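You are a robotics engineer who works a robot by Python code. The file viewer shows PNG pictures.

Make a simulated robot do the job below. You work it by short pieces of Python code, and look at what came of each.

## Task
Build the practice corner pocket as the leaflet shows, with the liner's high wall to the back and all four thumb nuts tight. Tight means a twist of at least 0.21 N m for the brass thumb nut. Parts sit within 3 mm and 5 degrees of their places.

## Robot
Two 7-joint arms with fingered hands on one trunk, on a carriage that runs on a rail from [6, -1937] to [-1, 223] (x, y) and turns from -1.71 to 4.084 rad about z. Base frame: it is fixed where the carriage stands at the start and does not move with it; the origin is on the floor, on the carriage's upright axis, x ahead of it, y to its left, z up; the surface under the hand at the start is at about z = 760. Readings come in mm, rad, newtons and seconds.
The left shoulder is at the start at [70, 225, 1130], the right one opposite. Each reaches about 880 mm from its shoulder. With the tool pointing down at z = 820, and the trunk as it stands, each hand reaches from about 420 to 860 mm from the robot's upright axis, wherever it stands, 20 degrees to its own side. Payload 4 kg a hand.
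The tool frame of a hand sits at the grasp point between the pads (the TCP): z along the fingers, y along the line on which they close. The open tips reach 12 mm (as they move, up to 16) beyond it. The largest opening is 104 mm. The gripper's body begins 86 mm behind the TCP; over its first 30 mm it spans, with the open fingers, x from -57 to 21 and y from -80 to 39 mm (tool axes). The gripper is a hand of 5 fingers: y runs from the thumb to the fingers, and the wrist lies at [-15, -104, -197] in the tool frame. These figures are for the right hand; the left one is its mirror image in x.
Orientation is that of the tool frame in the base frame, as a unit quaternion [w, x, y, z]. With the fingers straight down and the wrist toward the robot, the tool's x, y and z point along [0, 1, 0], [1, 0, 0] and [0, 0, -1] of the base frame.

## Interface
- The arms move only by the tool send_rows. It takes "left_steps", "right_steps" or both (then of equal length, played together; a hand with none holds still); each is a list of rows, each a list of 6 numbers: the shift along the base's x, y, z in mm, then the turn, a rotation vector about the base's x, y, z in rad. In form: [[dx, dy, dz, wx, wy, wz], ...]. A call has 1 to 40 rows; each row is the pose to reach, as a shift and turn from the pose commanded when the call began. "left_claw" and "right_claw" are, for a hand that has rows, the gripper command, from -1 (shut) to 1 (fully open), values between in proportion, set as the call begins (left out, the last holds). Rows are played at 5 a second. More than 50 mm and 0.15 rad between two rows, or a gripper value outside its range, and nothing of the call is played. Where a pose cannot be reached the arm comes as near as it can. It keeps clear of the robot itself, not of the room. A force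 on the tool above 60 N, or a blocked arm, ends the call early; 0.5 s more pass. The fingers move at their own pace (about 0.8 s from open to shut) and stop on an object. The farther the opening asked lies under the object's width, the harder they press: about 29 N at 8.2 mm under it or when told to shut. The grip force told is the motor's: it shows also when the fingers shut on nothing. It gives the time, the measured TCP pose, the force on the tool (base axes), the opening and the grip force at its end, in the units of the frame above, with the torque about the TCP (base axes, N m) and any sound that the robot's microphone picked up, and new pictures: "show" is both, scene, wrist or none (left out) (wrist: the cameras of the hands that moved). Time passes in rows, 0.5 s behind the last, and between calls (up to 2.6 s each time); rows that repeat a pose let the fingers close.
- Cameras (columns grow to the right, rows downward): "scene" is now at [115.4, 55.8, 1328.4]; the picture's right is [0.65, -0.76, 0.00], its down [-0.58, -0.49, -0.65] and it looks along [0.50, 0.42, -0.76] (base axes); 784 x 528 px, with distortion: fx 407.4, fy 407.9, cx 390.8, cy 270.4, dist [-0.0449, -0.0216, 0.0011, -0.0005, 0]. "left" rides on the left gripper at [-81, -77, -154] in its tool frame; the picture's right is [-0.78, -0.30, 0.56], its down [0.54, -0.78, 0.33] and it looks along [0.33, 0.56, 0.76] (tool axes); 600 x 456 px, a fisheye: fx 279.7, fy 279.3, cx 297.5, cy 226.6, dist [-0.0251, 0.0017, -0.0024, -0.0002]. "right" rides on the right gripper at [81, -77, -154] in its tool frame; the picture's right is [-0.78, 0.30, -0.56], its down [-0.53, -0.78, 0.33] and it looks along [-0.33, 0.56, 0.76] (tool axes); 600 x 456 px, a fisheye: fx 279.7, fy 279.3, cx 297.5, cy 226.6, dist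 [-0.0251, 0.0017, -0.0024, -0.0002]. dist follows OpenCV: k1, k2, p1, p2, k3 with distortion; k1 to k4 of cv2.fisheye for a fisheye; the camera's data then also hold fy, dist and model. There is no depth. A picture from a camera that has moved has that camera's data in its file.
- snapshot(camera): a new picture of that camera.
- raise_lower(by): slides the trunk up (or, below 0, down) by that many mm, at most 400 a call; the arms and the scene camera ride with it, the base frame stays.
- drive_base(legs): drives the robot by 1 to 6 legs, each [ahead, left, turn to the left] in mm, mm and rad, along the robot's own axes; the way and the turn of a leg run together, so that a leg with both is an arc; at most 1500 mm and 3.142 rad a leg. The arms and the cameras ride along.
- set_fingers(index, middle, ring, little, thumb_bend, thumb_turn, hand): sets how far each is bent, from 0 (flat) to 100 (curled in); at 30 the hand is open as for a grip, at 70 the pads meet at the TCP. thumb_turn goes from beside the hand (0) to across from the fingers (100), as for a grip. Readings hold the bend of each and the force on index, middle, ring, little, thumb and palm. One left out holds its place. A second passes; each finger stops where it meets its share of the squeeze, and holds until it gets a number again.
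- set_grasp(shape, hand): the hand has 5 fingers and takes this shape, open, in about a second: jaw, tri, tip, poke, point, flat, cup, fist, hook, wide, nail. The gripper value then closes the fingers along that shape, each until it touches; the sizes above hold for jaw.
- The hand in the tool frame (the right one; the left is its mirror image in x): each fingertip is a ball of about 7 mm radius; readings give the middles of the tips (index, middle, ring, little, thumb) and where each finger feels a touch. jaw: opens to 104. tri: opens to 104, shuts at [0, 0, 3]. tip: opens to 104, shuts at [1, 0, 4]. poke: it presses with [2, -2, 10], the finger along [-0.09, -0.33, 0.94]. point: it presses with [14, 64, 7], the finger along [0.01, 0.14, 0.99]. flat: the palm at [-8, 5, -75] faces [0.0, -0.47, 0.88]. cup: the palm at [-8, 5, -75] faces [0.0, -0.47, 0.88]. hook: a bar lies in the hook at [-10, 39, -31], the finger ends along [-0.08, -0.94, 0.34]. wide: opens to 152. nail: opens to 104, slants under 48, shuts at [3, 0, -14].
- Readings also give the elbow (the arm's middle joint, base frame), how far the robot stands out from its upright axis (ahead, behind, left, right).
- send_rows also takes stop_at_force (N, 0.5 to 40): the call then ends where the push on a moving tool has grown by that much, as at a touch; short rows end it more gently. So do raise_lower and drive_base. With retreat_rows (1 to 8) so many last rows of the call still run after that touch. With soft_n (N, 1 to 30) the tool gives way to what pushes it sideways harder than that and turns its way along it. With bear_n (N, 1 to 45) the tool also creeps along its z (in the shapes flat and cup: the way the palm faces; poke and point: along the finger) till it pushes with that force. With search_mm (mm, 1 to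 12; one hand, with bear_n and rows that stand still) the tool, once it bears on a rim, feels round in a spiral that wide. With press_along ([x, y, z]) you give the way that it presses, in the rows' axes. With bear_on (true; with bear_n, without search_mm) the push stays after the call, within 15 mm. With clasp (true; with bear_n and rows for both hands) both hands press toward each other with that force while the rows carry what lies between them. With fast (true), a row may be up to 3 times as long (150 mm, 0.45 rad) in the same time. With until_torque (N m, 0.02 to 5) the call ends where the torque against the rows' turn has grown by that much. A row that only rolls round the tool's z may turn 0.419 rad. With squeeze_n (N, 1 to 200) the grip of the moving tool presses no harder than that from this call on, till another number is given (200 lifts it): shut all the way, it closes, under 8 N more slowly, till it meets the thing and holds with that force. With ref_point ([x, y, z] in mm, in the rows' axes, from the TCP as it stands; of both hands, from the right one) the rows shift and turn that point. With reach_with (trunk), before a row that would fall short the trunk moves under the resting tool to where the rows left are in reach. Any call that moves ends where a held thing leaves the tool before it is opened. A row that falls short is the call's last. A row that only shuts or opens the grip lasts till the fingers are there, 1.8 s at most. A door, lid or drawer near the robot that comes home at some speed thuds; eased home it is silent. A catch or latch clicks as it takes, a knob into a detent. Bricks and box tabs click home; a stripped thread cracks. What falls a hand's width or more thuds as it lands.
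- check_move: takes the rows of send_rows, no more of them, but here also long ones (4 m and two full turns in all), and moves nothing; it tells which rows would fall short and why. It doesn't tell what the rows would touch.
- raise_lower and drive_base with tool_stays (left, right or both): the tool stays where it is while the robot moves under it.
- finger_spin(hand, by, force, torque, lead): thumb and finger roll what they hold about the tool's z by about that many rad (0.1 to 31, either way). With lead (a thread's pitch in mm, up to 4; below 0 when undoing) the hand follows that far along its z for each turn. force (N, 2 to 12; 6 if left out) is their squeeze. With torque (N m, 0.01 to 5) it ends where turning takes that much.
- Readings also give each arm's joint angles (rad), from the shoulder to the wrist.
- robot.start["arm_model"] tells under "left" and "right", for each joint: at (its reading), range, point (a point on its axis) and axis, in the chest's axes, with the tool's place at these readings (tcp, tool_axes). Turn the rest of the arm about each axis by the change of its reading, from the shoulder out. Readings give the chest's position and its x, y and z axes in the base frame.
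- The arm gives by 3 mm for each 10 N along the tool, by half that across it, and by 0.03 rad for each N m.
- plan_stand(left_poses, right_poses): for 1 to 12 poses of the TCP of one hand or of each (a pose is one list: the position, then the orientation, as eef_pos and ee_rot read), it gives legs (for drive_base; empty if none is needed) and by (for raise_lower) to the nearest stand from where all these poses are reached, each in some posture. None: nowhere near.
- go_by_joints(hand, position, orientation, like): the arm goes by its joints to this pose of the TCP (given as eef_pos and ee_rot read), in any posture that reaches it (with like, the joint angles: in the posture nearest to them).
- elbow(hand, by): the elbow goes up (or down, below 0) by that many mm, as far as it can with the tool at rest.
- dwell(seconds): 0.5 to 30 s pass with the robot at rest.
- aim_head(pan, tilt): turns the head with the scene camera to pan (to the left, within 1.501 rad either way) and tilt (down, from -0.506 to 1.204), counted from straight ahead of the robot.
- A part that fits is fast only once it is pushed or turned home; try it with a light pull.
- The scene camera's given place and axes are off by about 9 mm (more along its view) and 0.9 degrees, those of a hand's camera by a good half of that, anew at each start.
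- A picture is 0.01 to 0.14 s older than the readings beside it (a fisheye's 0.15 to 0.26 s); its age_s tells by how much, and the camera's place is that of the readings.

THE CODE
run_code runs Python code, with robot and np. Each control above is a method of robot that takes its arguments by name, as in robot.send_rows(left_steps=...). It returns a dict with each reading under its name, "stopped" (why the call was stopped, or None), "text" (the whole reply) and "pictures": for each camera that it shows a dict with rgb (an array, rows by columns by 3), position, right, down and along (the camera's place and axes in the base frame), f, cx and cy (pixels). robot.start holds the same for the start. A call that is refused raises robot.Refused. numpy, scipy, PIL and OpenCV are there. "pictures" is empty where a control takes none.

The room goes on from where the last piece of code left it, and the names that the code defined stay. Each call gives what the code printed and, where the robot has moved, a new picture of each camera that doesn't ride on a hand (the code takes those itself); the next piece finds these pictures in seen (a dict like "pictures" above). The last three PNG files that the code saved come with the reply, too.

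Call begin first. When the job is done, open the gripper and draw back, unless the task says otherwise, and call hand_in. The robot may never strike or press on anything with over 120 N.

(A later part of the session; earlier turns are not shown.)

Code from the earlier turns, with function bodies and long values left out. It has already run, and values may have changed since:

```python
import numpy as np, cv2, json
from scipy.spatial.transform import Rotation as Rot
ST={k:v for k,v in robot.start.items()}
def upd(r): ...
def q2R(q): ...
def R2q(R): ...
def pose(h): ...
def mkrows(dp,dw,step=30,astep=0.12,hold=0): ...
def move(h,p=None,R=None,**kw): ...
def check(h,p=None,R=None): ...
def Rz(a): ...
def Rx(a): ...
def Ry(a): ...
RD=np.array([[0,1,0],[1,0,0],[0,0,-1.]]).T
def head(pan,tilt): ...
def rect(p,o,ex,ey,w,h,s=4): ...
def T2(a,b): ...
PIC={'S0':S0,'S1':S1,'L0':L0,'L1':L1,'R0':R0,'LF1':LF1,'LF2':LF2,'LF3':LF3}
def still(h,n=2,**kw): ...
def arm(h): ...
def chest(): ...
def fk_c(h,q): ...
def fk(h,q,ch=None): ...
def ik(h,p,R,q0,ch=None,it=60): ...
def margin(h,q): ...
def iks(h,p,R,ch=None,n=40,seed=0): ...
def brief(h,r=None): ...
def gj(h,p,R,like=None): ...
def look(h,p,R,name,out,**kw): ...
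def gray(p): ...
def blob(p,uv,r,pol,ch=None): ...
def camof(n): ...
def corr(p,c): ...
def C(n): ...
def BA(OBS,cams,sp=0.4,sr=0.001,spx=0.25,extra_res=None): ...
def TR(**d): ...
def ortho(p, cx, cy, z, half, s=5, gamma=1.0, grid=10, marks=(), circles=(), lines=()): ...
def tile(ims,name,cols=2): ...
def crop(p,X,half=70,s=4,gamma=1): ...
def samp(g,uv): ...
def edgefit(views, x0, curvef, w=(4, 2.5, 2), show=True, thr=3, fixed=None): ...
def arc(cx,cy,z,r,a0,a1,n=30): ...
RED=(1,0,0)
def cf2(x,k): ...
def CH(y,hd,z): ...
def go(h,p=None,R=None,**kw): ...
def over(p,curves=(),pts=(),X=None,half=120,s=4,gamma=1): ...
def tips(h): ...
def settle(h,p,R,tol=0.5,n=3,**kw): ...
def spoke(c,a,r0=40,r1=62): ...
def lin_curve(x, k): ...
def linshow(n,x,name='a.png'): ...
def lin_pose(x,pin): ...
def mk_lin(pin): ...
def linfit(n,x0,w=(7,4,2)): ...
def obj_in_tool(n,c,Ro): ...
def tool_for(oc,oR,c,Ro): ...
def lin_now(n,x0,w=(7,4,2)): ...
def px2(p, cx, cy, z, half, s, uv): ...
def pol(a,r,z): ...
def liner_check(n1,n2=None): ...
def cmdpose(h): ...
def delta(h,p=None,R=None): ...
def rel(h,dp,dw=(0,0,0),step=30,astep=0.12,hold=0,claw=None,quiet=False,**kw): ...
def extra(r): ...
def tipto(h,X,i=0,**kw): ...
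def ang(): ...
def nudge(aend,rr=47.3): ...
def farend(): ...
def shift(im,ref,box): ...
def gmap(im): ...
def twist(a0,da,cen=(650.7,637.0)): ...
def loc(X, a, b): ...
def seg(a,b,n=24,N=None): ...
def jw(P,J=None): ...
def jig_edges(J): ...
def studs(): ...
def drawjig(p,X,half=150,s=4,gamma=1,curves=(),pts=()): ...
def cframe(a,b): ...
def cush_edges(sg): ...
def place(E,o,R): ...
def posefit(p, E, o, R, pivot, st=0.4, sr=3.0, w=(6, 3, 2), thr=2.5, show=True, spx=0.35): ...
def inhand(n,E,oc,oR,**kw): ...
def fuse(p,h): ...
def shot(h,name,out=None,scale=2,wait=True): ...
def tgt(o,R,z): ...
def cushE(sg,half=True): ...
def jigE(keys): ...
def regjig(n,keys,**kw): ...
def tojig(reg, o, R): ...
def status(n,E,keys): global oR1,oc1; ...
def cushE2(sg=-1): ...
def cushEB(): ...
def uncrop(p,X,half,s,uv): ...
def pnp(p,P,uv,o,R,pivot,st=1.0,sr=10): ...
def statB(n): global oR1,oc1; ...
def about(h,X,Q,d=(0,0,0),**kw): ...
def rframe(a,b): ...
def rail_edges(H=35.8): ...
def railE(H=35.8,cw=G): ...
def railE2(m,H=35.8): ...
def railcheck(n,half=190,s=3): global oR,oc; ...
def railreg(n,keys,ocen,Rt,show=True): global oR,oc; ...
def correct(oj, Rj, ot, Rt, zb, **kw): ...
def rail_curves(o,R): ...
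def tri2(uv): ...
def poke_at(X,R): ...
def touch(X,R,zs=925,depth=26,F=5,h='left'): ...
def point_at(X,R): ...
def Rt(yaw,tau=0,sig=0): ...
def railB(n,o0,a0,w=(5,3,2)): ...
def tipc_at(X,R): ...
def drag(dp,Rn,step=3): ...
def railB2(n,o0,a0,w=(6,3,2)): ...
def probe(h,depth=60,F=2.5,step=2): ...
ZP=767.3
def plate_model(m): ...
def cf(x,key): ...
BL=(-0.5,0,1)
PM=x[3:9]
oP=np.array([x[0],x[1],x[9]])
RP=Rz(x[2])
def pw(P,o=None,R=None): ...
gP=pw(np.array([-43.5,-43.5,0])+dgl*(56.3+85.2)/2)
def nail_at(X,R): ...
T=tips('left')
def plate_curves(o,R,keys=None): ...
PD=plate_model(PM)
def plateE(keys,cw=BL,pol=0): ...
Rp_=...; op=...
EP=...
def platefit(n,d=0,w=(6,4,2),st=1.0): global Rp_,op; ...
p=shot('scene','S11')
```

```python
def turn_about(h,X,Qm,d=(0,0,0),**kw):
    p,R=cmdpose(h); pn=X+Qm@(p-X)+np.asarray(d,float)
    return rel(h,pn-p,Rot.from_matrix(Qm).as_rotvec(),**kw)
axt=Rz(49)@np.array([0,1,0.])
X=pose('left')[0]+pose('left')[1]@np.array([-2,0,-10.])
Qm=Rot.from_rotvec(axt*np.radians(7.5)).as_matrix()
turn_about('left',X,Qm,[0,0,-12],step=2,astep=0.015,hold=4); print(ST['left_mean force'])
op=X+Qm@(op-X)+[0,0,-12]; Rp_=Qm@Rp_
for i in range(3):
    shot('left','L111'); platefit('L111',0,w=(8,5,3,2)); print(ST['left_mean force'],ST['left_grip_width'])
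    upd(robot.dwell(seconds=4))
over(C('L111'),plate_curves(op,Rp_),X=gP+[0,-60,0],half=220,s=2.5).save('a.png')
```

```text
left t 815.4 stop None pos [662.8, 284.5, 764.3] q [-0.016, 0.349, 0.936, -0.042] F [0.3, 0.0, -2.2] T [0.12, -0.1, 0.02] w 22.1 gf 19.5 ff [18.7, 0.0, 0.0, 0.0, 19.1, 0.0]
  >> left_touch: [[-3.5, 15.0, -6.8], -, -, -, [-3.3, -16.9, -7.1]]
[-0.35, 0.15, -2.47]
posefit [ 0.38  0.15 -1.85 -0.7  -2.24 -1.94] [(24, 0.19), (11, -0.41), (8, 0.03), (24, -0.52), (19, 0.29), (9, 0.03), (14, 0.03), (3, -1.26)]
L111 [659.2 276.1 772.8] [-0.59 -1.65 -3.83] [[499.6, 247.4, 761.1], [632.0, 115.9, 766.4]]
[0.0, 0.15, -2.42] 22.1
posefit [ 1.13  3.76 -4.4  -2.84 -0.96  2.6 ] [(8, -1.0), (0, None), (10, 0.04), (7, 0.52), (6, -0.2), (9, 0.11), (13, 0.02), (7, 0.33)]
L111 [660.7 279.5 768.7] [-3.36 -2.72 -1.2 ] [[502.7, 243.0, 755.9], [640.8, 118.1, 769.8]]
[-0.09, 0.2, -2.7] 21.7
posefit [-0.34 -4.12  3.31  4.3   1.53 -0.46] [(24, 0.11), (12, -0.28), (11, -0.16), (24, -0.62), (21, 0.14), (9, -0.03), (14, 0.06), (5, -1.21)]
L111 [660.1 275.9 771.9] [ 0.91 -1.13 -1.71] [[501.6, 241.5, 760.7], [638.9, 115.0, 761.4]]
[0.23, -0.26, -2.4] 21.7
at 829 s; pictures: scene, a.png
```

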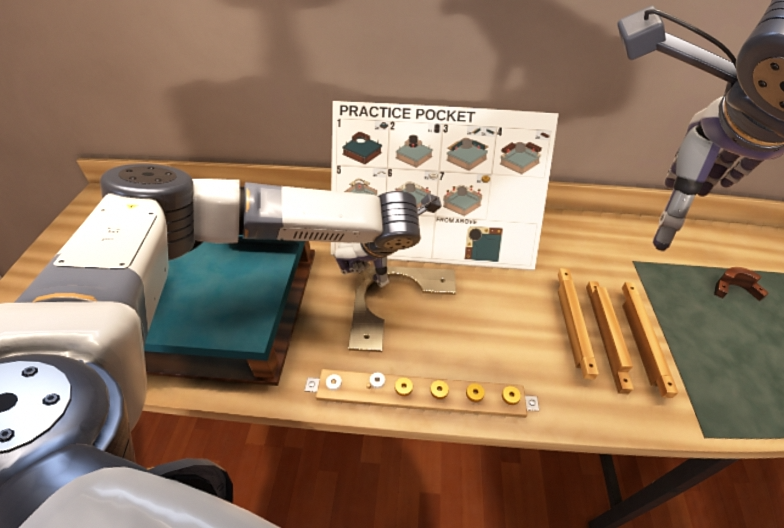

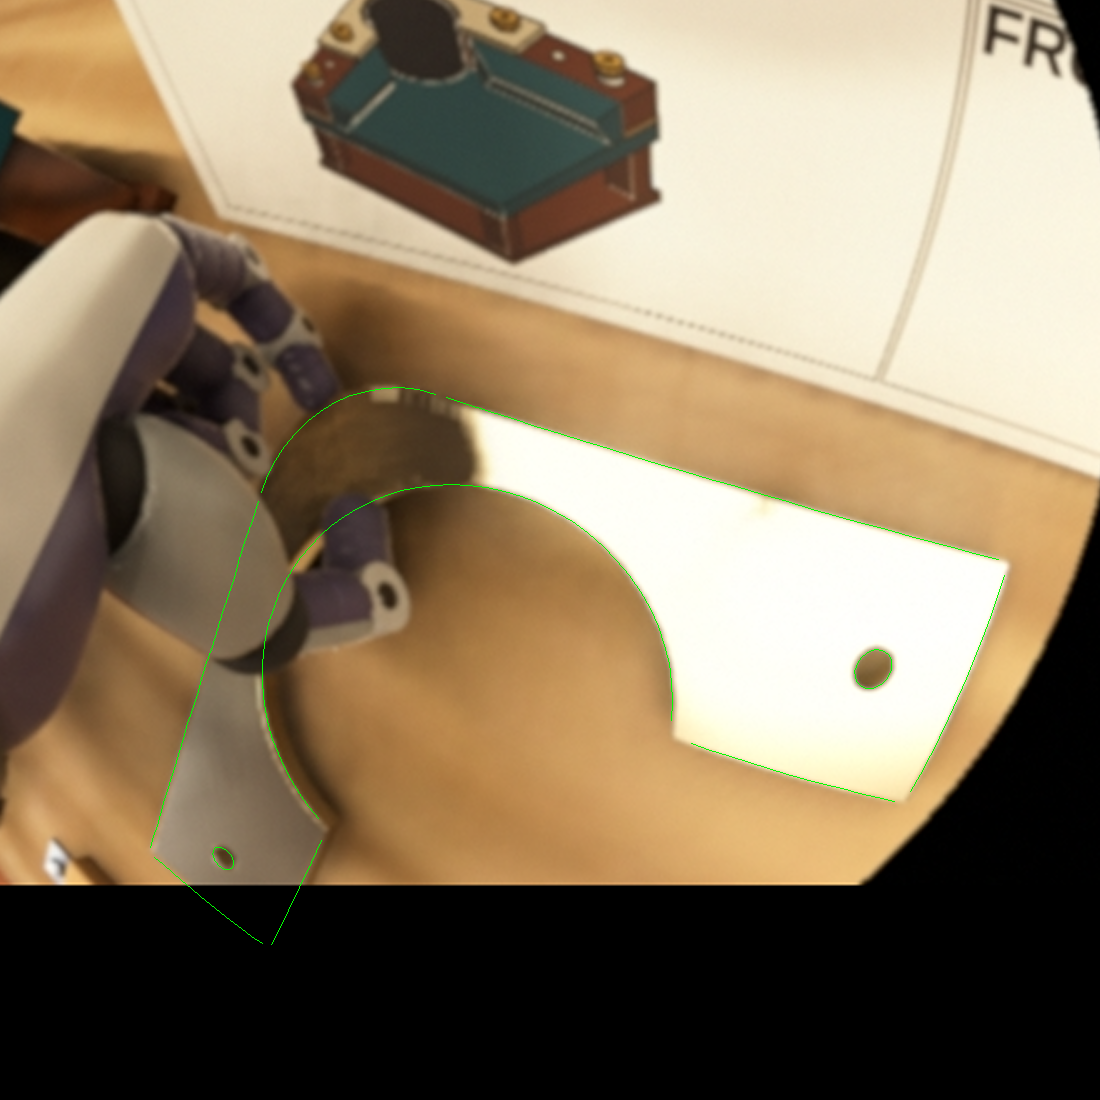

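```python
X=pose('left')[0]+pose('left')[1]@np.array([-2,0,-10.])
turn_about('left',X,Rot.from_rotvec(-axt*np.radians(4)).as_matrix(),[0,0,-3],step=1.5,astep=0.02,hold=1,stop_at_force=5)
r=rel('left',[0,0,-8],step=1,stop_at_force=3)
still('left',4,left_claw=-0.2); brief('left')
rel('left',[0,0,50],step=10,quiet=True)
go('left',np.array([590,290,860.]),Rz(0)@RD,step=25,hold=2,claw=0.6)
shot('left','L112','b.png')
def plateflat(n,o0,a0,keys,w=(6,4,2)):
    def cf(x,key):
        P,N=PD[key]; R=Rz(x[2]); return P@R.T+[x[0],x[1],ZP],N@R.T
    x=edgefit([(C(n),k,1 if k[0]=='h' else 0,RED if k[0]=='h' else BL) for k in keys],[o0[0],o0[1],a0],cf,w=w,thr=2); return np.array([x[0],x[1],ZP]),Rz(x[2])
oP,RP=plateflat('L112',[660,276],2.5,['o1','o2','i1','i2','c','h1','h2','e1','e2'])
over(C('L112'),plate_curves(oP,RP),X=[600,205,767],half=170,s=3).save('a.png')
```

```text
left t 830.4 stop None pos [665.3, 285.3, 762.8] q [-0.006, 0.35, 0.937, -0.011] F [-0.1, -1.1, -1.1] T [-0.06, -0.02, -0.02] w 22.2 gf 20.2 ff [19.8, 0.1, 0.0, 0.0, 20.9, 0.1]
  >> left_touch: [[-3.0, 15.6, -9.2], -, -, -, [-2.4, -15.0, -7.7]]
left t 832.4 stop stopped in row 8 (left hand): the force on the tool changed by as much as was asked; the commanded pose now lies on the row's line, as far along as the tool got pos [663.3, 282.8, 759.5] q [-0.006, 0.35, 0.937, -0.011] F [1.1, 0.5, -1.1] T [0.02, -0.01, 0.05] w 22.3 gf 19.5 ff [19.0, 0.0, 0.0, 0.0, 19.0, 0.0]
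  >> left_touch: [[-5.2, 16.1, -7.8], -, -, -, [-6.3, -15.0, -8.3]] | stopped in row 8 (left hand): the force on the tool changed by as much as was asked; the commanded pose now lies on the row's line, as far along as the tool got
left t 834.2 stop None pos [662.4, 285.4, 757.9] q [-0.002, 0.35, 0.937, -0.008] F [0.0, 0.0, -0.9] T [-0.03, 0.02, 0.02] w 41.6 gf 0.0 ff [0.0, 0.0, 0.0, 0.1, 0.1, 0.0]
left t 837.9 stop None pos [590.5, 293.3, 857.5] q [0.002, 0.707, 0.707, 0.003] F [0.1, -0.1, -0.1] T [-0.04, 0.01, 0.0] w 85.0 gf 0.2 ff [0.1, 0.0, 0.0, 0.0, 0.0, 0.1]
  elbow [420.7, 618.1, 1113.9] q [1.286, 1.285, -1.58, 2.189, 0.674, -1.339, 1.566] chest [0.5, 220.9, 1149.4]
fit [661.36 276.04   1.34] rms 0.52 [(24, 0.2), (24, -0.2), (12, 0.0), (12, -0.56), (50, -0.2), (24, -0.32), (24, 0.21), (12, 0.24), (12, 0.72)]
at 839 s; pictures: scene, b.png, a.png
```

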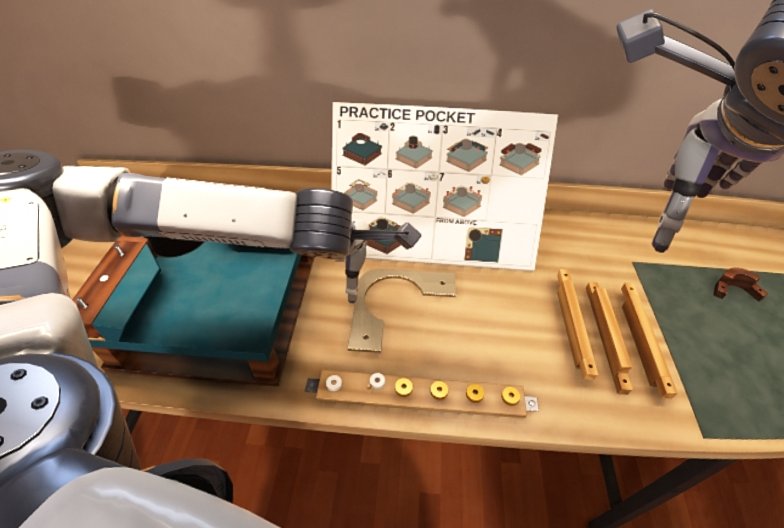

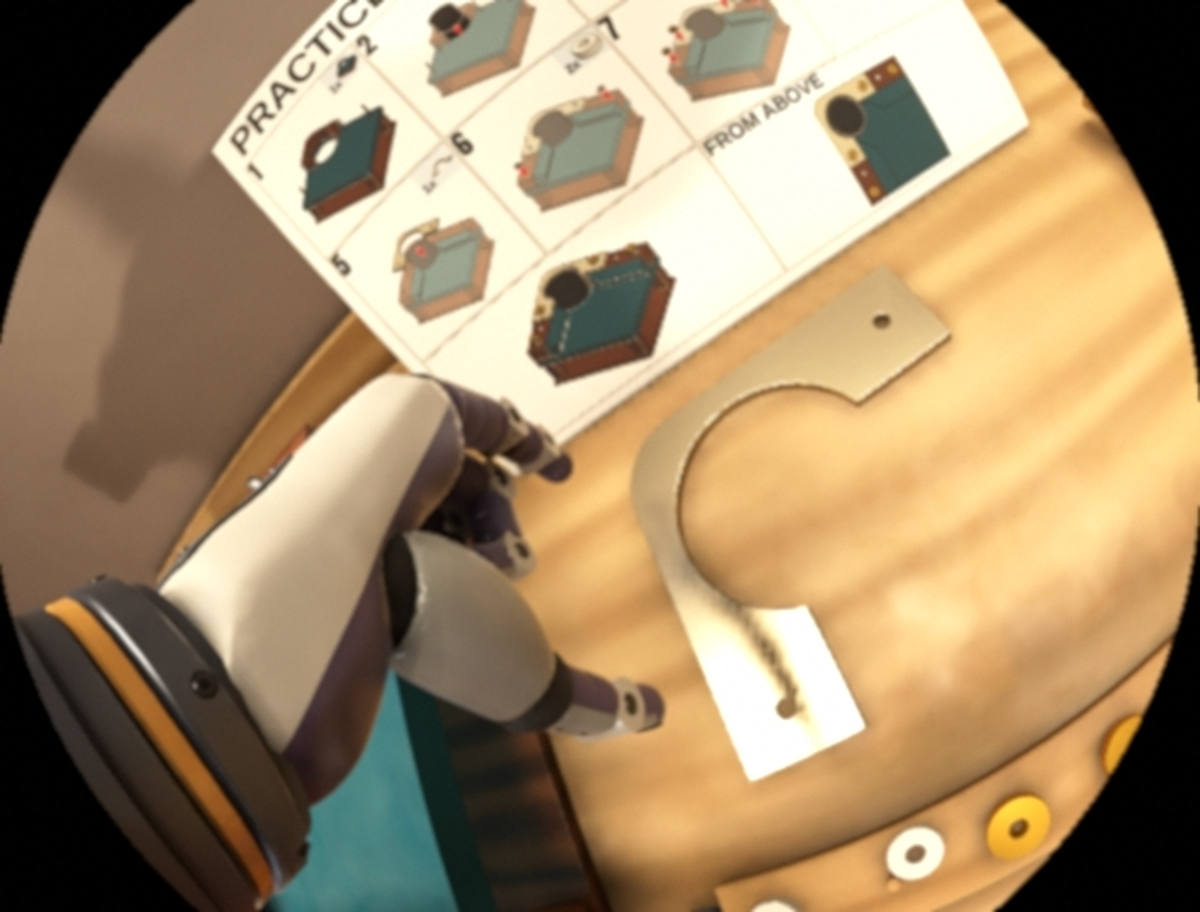

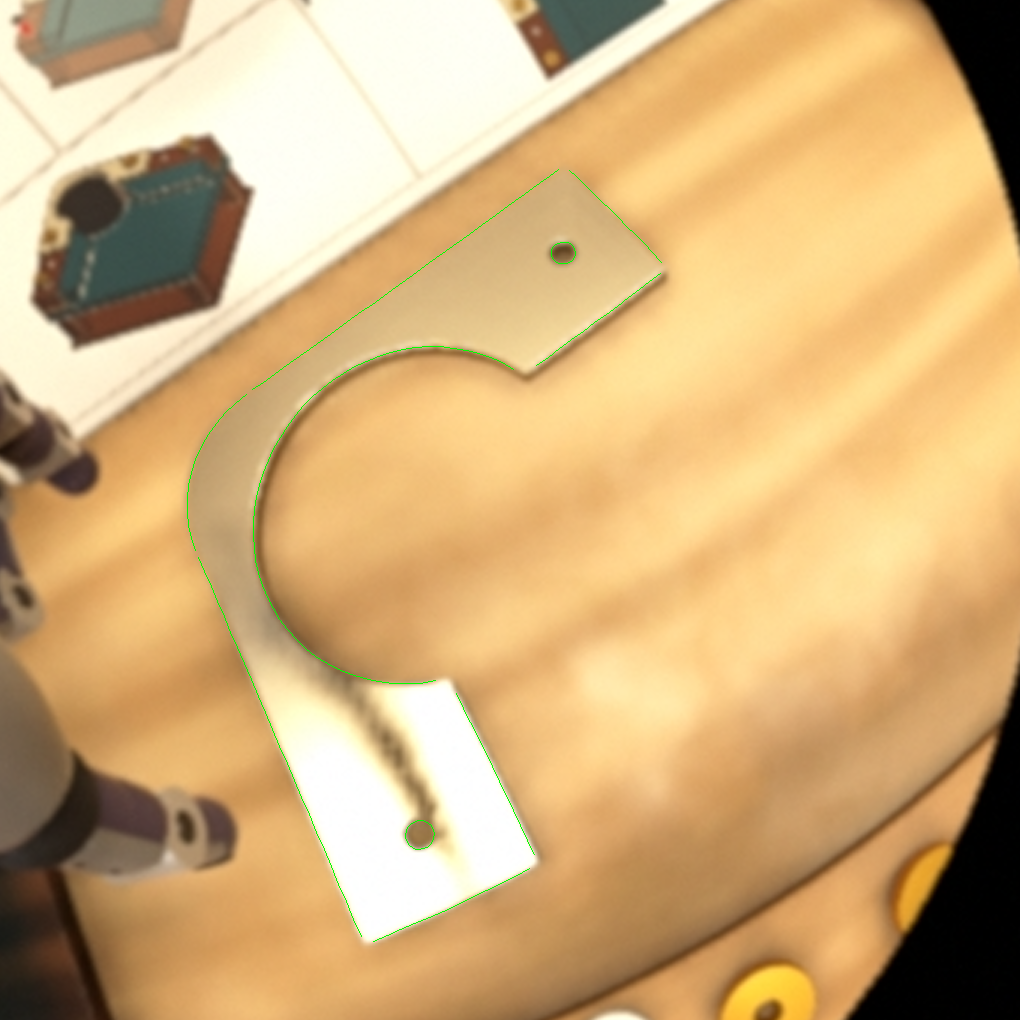

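```python
upd(robot.set_grasp(shape='tri',hand='left'))
gP=pw([-127.3,-4.3,0]); RgP=Rt(-18.1,0); print(gP)
go('left',np.array([gP[0],gP[1],815]),RgP,step=20,hold=2,claw=0.68)
go('left',np.array([gP[0],gP[1],784]),RgP,step=10,hold=2)
print(tips('left'),ST['left_grip_width'])
r=rel('left',[0,0,-20],step=1.5,stop_at_force=2.5)
r=rel('left',[0,0,0],hold=3,bear_n=3); print(tips('left')[[0,1,4]])
shot('left','L113')
over(C('L113'),plate_curves(oP,RP),X=gP+[30,-20,0],half=170,s=3).save('a.png')
```

```text
[534.197 268.767 767.3  ]
left t 840.9 stop None pos [533.1, 268.4, 814.3] q [0.004, 0.808, 0.59, -0.001] F [0.3, 0.3, 0.2] T [0.0, 0.0, 0.03] w 88.5 gf 0.2 ff [0.0, 0.1, 0.0, 0.0, 0.0, 0.0]
  elbow [412.9, 617.9, 1104.1] q [1.168, 1.302, -1.653, 2.286, 0.492, -1.143, 1.477] chest [0.4, 221.0, 1149.5]
left t 842.2 stop None pos [533.9, 269.3, 783.0] q [0.002, 0.81, 0.586, 0.0] F [-0.4, -0.4, 0.6] T [0.01, 0.04, 0.02] w 88.1 gf 0.0 ff [0.0, 0.0, 0.1, 0.1, 0.0, 0.1]
  elbow [415.3, 617.5, 1100.0] q [1.175, 1.272, -1.747, 2.236, 0.414, -1.089, 1.532] chest [-1.1, 221.7, 1147.1]
[[578.645 245.288 779.683]
 [584.469 262.003 779.042]
 [535.92  295.832 839.319]
 [537.51  307.116 845.486]
 [484.958 285.941 780.231]] 88.1
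left t 844.9 stop stopped in row 11 (left hand): the force on the tool changed by as much as was asked; the commanded pose now lies on the row's line, as far along as the tool got pos [534.1, 269.3, 772.8] q [0.004, 0.81, 0.587, 0.001] F [0.8, 0.6, 0.0] T [-0.03, -0.02, 0.02] w 88.0 gf 0.0 ff [0.0, 0.9, 0.0, 0.0, 0.0, 0.0]
  >> left_touch: [-, [13.0, 53.0, 12.2], -, -, -] | stopped in row 11 (left hand): the force on the tool changed by as much as was asked; the commanded pose now lies on the row's line, as far along as the tool got
left t 846.1 stop None pos [534.1, 268.9, 773.1] q [0.003, 0.811, 0.586, 0.004] F [-1.7, 0.8, 4.6] T [0.0, -0.23, 0.04] w 88.4 gf 0.0 ff [0.0, 4.7, 0.1, 0.1, 0.0, 0.1]
  >> left_touch: [-, [11.0, 52.4, 12.5], -, -, -]
[[578.841 244.846 770.051]
 [585.097 261.21  769.911]
 [485.2   285.607 770.008]]
at 847 s; pictures: scene, a.png
```

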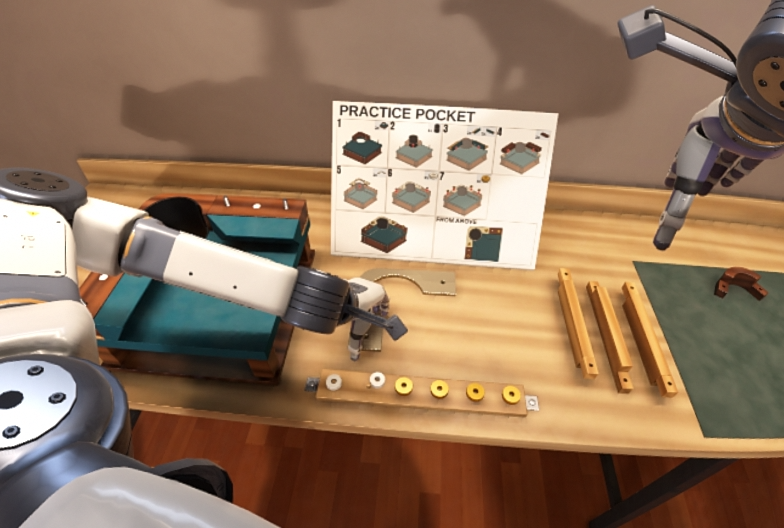

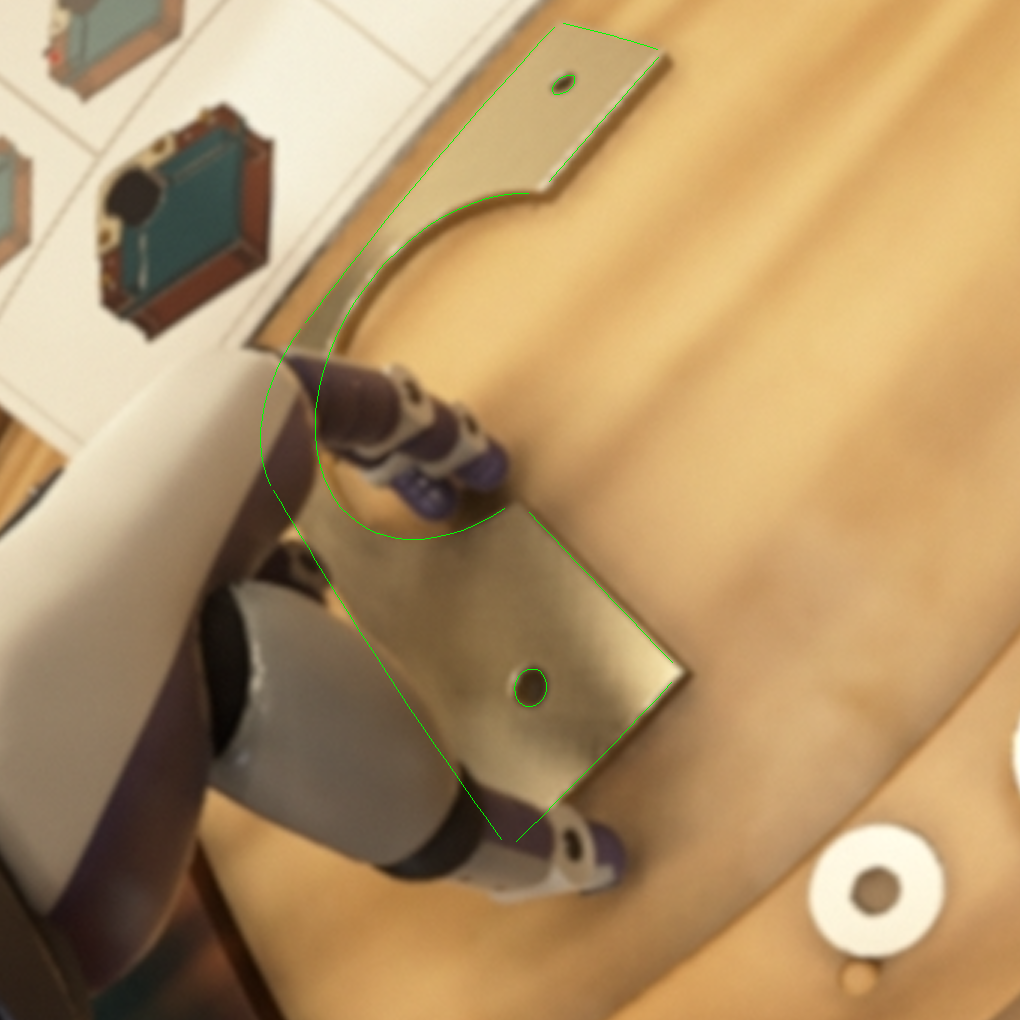

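```python
r=rel('left',[0,0,0],hold=6,bear_n=3,claw=-1,squeeze_n=20); print(tips('left')[[0,1,4]])
shot('left','L114')
EP=plateE(['o2','i2','e2','h2','h1','i1'])+[(PD['c'][0][:20],PD['c'][1][:20],0,BL),seg([-160.7,-25,0],[-160.7,5,0],12,[-1,0,0])+(0,BL)]
op,Rp_=oP.copy(),RP.copy(); platefit('L114',w=(8,5,3,2))
for i in range(2):
    r=rel('left',[0,0,3.5],step=1.5,hold=3); print('   meanF',ST['left_mean force'])
    shot('left','L115'); platefit('L115',2,w=(6,4,2),st=2)
    if r['stopped']: break
over(C('L115'),plate_curves(op,Rp_),X=gP+[30,-20,0],half=170,s=3).save('a.png')
```

```text
left t 848.6 stop None pos [534.2, 269.3, 772.9] q [0.0, 0.81, 0.587, 0.002] F [0.3, -1.0, 3.2] T [0.05, -0.05, 0.05] w 67.3 gf 20.0 ff [9.9, 11.4, 0.0, 0.0, 18.6, 0.1]
  >> left_touch: [[-8.1, 36.9, 4.4], [9.8, 40.6, 5.0], -, -, [0.6, -36.4, 4.5]]
[[569.806 247.863 768.765]
 [579.403 263.028 769.032]
 [494.969 280.9   769.8  ]]
posefit [ 0.91  0.2   0.37 -0.36 -0.17 -0.55] [(24, -0.32), (12, -0.78), (12, 0.03), (24, 0.49), (24, -0.07), (12, 0.02), (20, -0.1), (12, -0.1)]
L114 [662.4 274.9 768. ] [-0.36 -0.17 -0.55] [[502.8, 244.7, 760.2], [636.6, 114.5, 761.4]]
left t 850.5 stop None pos [533.5, 269.0, 777.7] q [0.003, 0.81, 0.586, 0.0] F [-1.2, -1.3, 7.4] T [-0.02, -0.02, 0.04] w 52.5 gf 19.9 ff [8.5, 11.6, 0.0, 0.0, 20.3, 0.0]
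  >> left_touch: [[-6.3, 35.2, 11.9], [10.6, 38.8, 11.0], -, -, [2.9, -36.3, 10.5]]
   meanF [-0.88, -0.87, 7.94]
posefit [-1.01  2.35 -2.59  0.33 -0.   -1.13] [(23, -0.38), (12, -0.61), (12, 0.12), (24, 0.57), (24, -0.11), (12, -0.07), (20, -0.08), (10, -0.35)]
L115 [661.5 274.8 767.5] [-0.04 -0.17 -1.68] [[501.4, 247.8, 759.5], [632.6, 115.0, 760.0]]
left t 852.4 stop None pos [533.5, 268.1, 778.1] q [0.001, 0.81, 0.586, 0.0] F [-2.1, -1.1, 3.4] T [-0.07, 0.01, -0.05] w 51.4 gf 20.3 ff [8.0, 11.3, 0.0, 0.0, 17.8, 0.0]
  >> left_touch: [[-4.7, 34.5, 10.9], [10.4, 38.3, 11.2], -, -, [3.4, -36.0, 11.6]]
   meanF [-1.06, -1.31, 2.28]
posefit [ 0.14  0.25 -2.14 -0.28  0.13 -0.24] [(24, -0.41), (12, -0.99), (12, -0.09), (24, 0.4), (24, -0.15), (12, 0.01), (20, 0.0), (10, -0.12)]
L115 [661.7 274.4 767. ] [-0.32 -0.04 -1.92] [[501.4, 248.0, 759.5], [632.0, 114.7, 760.4]]
at 853 s; pictures: scene, a.png
```

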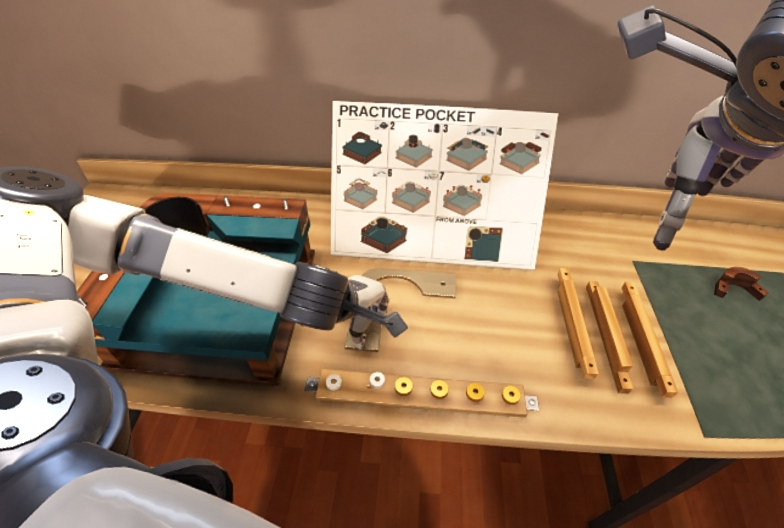

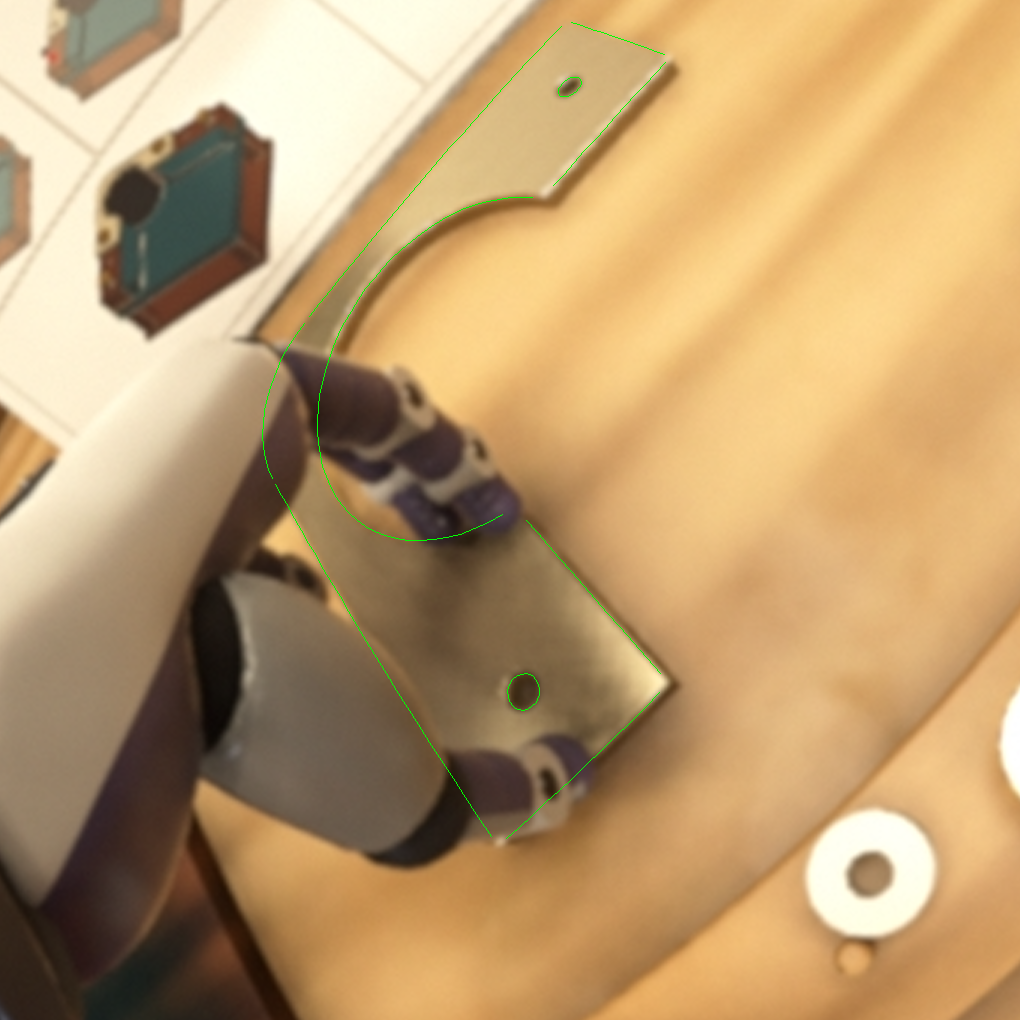

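```python
still('left',3,left_claw=0.68)
rel('left',[0,0,45],step=10,quiet=True)
upd(robot.set_grasp(shape='nail',hand='left'))
go('left',np.array([515,310,825.]),Rz(0)@RD,step=20,hold=2,claw=0)
shot('left','L116','a.png')
go('left',np.array([520,190,825.]),Rz(0)@RD,step=20,hold=2)
shot('left','L117','b.png')
```

```text
left t 858.5 stop None pos [514.7, 310.7, 822.5] q [0.002, 0.706, 0.708, -0.001] F [-0.2, -0.3, 0.0] T [-0.02, 0.0, -0.01] w 41.6 gf 0.1 ff [0.0, 0.0, 0.0, 0.0, 0.0, 0.1]
  elbow [399.7, 635.4, 1107.4] q [1.166, 1.354, -1.663, 2.391, 0.483, -1.379, 1.752] chest [-0.3, 221.8, 1147.2]
left t 861.2 stop None pos [519.4, 189.8, 823.4] q [0.002, 0.706, 0.708, -0.001] F [0.4, -0.6, 0.1] T [0.02, 0.0, -0.02] w 52.6 gf 0.1 ff [0.0, 0.0, 0.0, 0.0, 0.1, 0.1]
  elbow [475.2, 514.9, 1073.1] q [1.239, 0.929, -1.641, 2.22, 0.583, -1.606, 1.861] chest [0.4, 221.5, 1145.2]
at 862 s; pictures: scene, a.png, b.png
```

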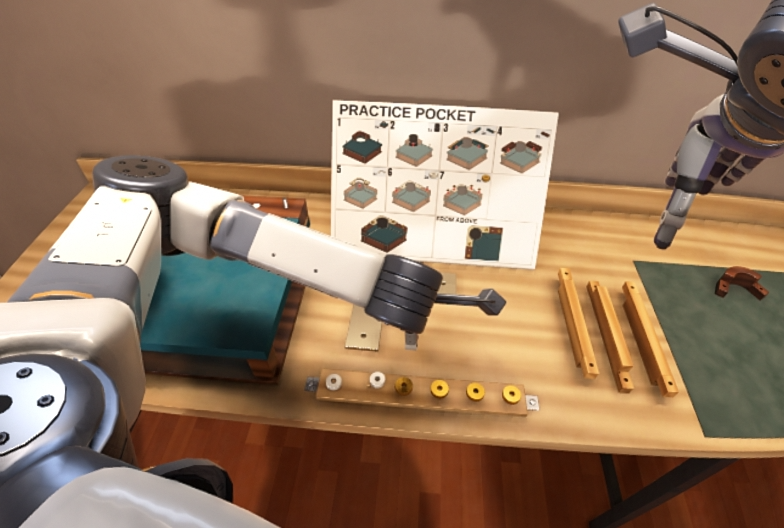

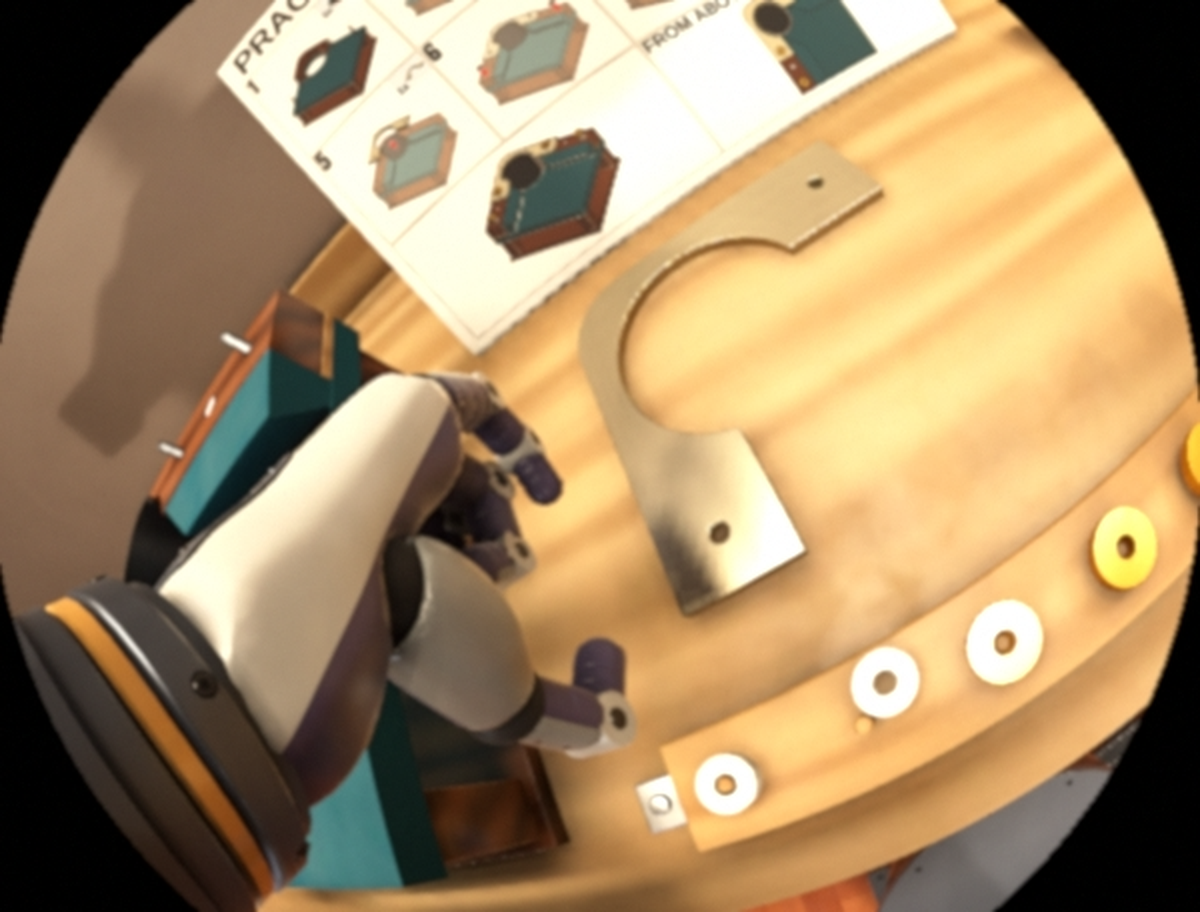

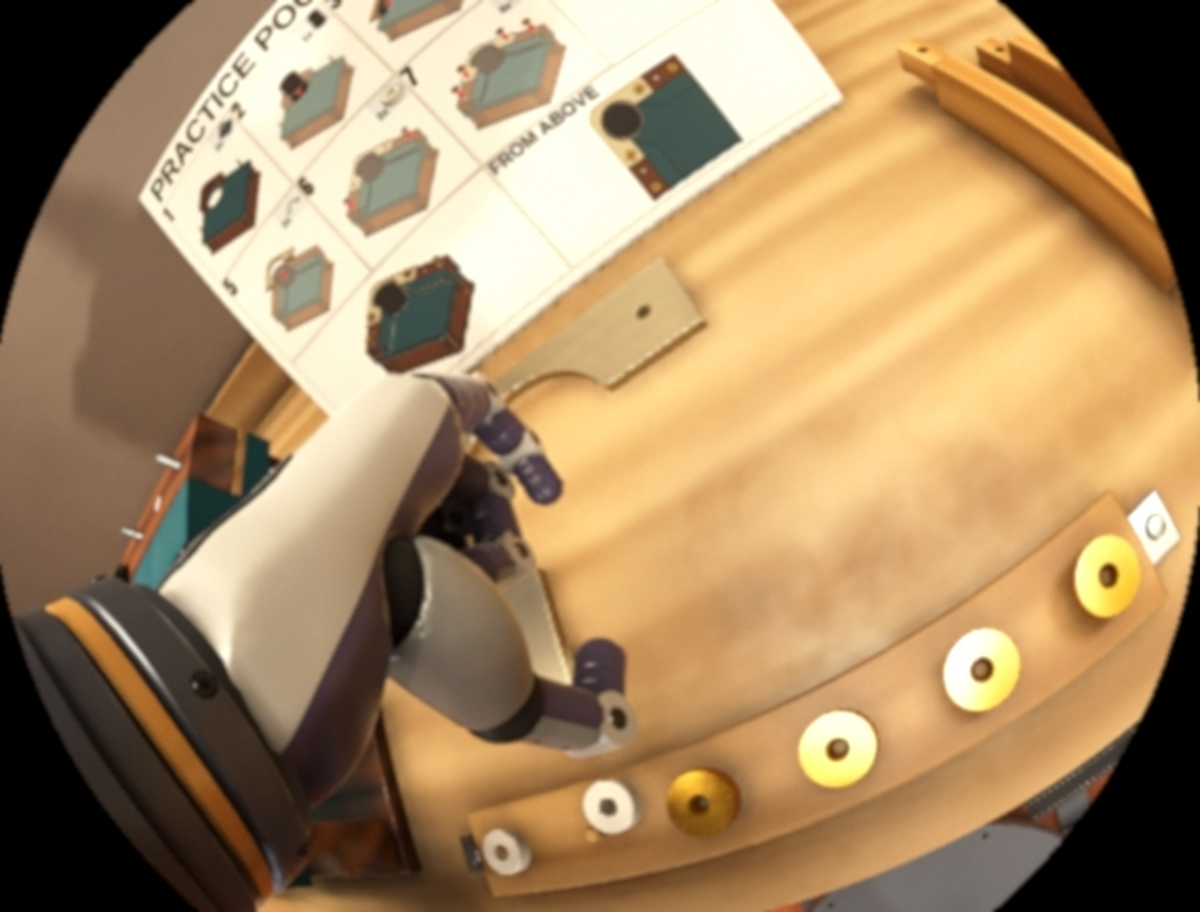

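```python
go('left',np.array([470,200,830.]),Rt(75,15),step=20,hold=2)
shot('left','L118','a.png')
OB=dict(w1={'L116':(726,785),'L117':(503,852),'L102':(677,855)},w2={'L116':(885,682),'L117':(608,807),'L102':(810,839),'L113':None},n1={'L116':(1004,642),'L117':(700,803),'L102':(900,855)},n2={'L116':(1125,546),'L117':(838,748),'L102':(1019,833)})
for k,d in OB.items(): print(k,tri2({n:np.array(u)/2 for n,u in d.items() if u}))
print(tri2({'L116':np.array([661,747])/2,'L117':np.array([469,813])/2,'L102':np.array([642,807])/2}))
```

```text
Traceback (most recent call last):
  File "code147", line 1, in <module>
    go('left',np.array([470,200,830.]),Rt(75,15),step=20,hold=2)
    ~~^^^^^^^^^^^^^^^^^^^^^^^^^^^^^^^^^^^^^^^^^^^^^^^^^^^^^^^^^^
  File "code23", line 5, in go
    raise Exception(r['text'])
Exception: left hand would fall short: row 10, 11, 12 (row 10: joint 6, 7 at its end (1 is at the shoulder); short by 4.0 mm and 0.087 rad; another posture of the arm reaches the last pose; with reach_with the robot looks for a place from which the rows are in reach)
left fingertips at the last pose, as now bent (base frame): [[479.0, 228.0, 848.0], [457.0, 187.0, 873.0], [441.0, 186.0, 880.0], [428.0, 187.0, 887.0], [461.0, 165.0, 832.0]]
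at 862 s; pictures: scene
```

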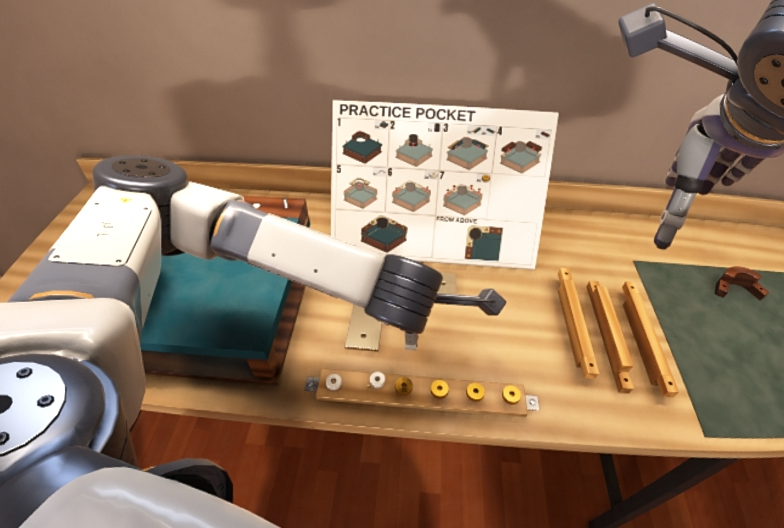

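```python
go('left',np.array([500,280,820.]),Rt(-50,15),step=20,hold=2)
shot('left','L118','a.png')
OB=dict(w1={'L116':(726,785),'L117':(503,852),'L102':(677,855)},w2={'L116':(885,682),'L117':(608,807),'L102':(810,839),'L113':None},n1={'L116':(1004,642),'L117':(700,803),'L102':(900,855)},n2={'L116':(1125,546),'L117':(838,748),'L102':(1019,833)})
for k,d in OB.items(): print(k,tri2({n:np.array(u)/2 for n,u in d.items() if u}))
print(tri2({'L116':np.array([661,747])/2,'L117':np.array([469,813])/2,'L102':np.array([642,807])/2}))
```

```text
left t 864.1 stop None pos [499.1, 280.0, 817.5] q [0.122, 0.933, 0.336, 0.044] F [-0.4, -0.1, -0.1] T [0.01, -0.04, -0.02] w 52.6 gf 0.0 ff [0.0, 0.1, 0.0, 0.0, 0.0, 0.1]
  elbow [339.5, 680.1, 1131.5] q [1.107, 1.581, -1.775, 2.337, 0.068, -0.461, 1.276] chest [0.6, 221.0, 1145.2]
w1 (array([429.55 , 309.493, 778.488]), {'L116': array([0.12, 0.13]), 'L117': array([-0.14,  0.11]), 'L102': array([ 0.11, -0.21])})
w2 (array([440.125, 241.531, 779.823]), {'L116': array([-0.1 ,  0.29]), 'L117': array([-0.11, -0.16]), 'L102': array([ 0.2, -0. ])})
n1 (array([430.304, 199.164, 785.123]), {'L116': array([0.21, 0.04]), 'L117': array([-0.1,  0.2]), 'L102': array([ 0.01, -0.25])})
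n2 (array([430.583, 144.205, 785.207]), {'L116': array([-0.2 ,  0.26]), 'L117': array([-0.21, -0.02]), 'L102': array([ 0.35, -0.03])})
(array([453.759, 333.32 , 770.642]), {'L116': array([0.06, 0.2 ]), 'L117': array([-0.14,  0.02]), 'L102': array([ 0.14, -0.16])})
at 865 s; pictures: scene, a.png
```

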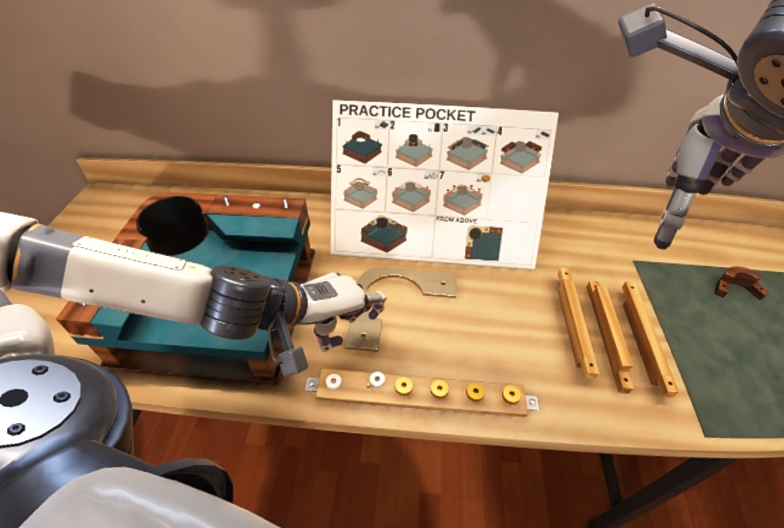

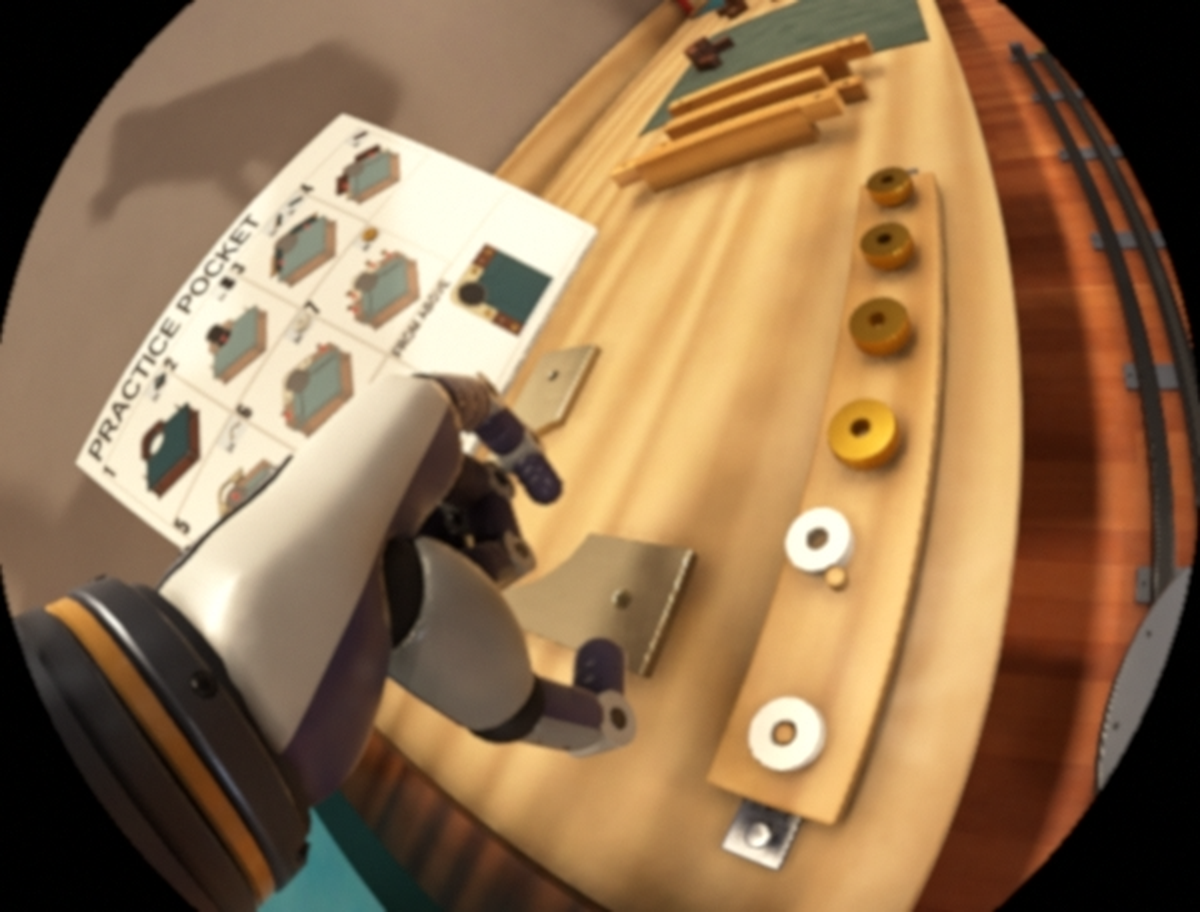

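```python
def circfit(names,c0,r0,pol,cw,rin=None,polin=1,cwin=None,zfix=None,w=(4,2.5,2),show=True,a=(0,360)):
    def cf(x,key): return arc(x[0],x[1],x[2],x[3] if key==0 else x[4],a[0],a[1],36) if key==0 else arc(x[0],x[1],x[2],x[4],0,360,24)
    v=[(C(n),0,pol,cw) for n in names]+([(C(n),1,polin,cwin or cw) for n in names] if rin else [])
    return edgefit(v,list(c0)+[r0,rin or 1],cf,w=w,show=show,fixed=[0,0,100 if zfix else 0,0,0.001])
BLU=(0,0,1)
xw2=circfit(['L113','L116','L118','L102'],[440.1,241.5,779],12.5,-1,BLU,4.7)
xw1=circfit(['L116','L118','L102'],[429.5,309.5,779],12.5,-1,BLU,4.7)
Rw=Rt(22,1.2)
def pinch_at(X,R): return np.asarray(X,float)-R@np.array([-2.0,-0.5,-14.5])
go('left',pinch_at([xw2[0],xw2[1],840],Rw),Rw,step=20,claw=-0.28)
go('left',pinch_at([xw2[0],xw2[1],792],Rw),Rw,step=15,hold=2); print(tips('left')[[0,4]],ST['left_grip_width'])
shot('left','L119'); T=tips('left')
over(C('L119'),[arc(xw2[0],xw2[1],xw2[2],xw2[3],0,360,36)[0]],pts=T[[0,4]],X=xw2[:3],half=80,s=6).save('a.png')
```

```text
fit [439.78 242.21 779.19  12.16   4.16] rms 0.68 [(36, 0.09), (36, -0.03), (36, -0.02), (36, -0.0), (24, -0.24), (24, -0.06), (24, 0.13), (24, 0.02)]
fit [429.81 309.98 778.51  12.28   4.28] rms 0.44 [(36, -0.15), (32, 0.12), (36, -0.14), (24, -0.07), (24, -0.05), (24, 0.13)]
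Traceback (most recent call last):
  File "code149", line 10, in <module>
    go('left',pinch_at([xw2[0],xw2[1],840],Rw),Rw,step=20,claw=-0.28)
    ~~^^^^^^^^^^^^^^^^^^^^^^^^^^^^^^^^^^^^^^^^^^^^^^^^^^^^^^^^^^^^^^^
  File "code23", line 5, in go
    raise Exception(r['text'])
Exception: left hand would fall short: row 6 (row 6: joint 4 at its end (1 is at the shoulder); short by 5.0 mm and 0.052 rad; another posture of the arm reaches the last pose; with reach_with the robot looks for a place from which the rows are in reach)
left fingertips at the last pose, as now bent (base frame): [[471.0, 256.0, 837.0], [432.0, 251.0, 872.0], [423.0, 265.0, 880.0], [418.0, 275.0, 887.0], [409.0, 232.0, 837.0]]
at 865 s; pictures: scene
```

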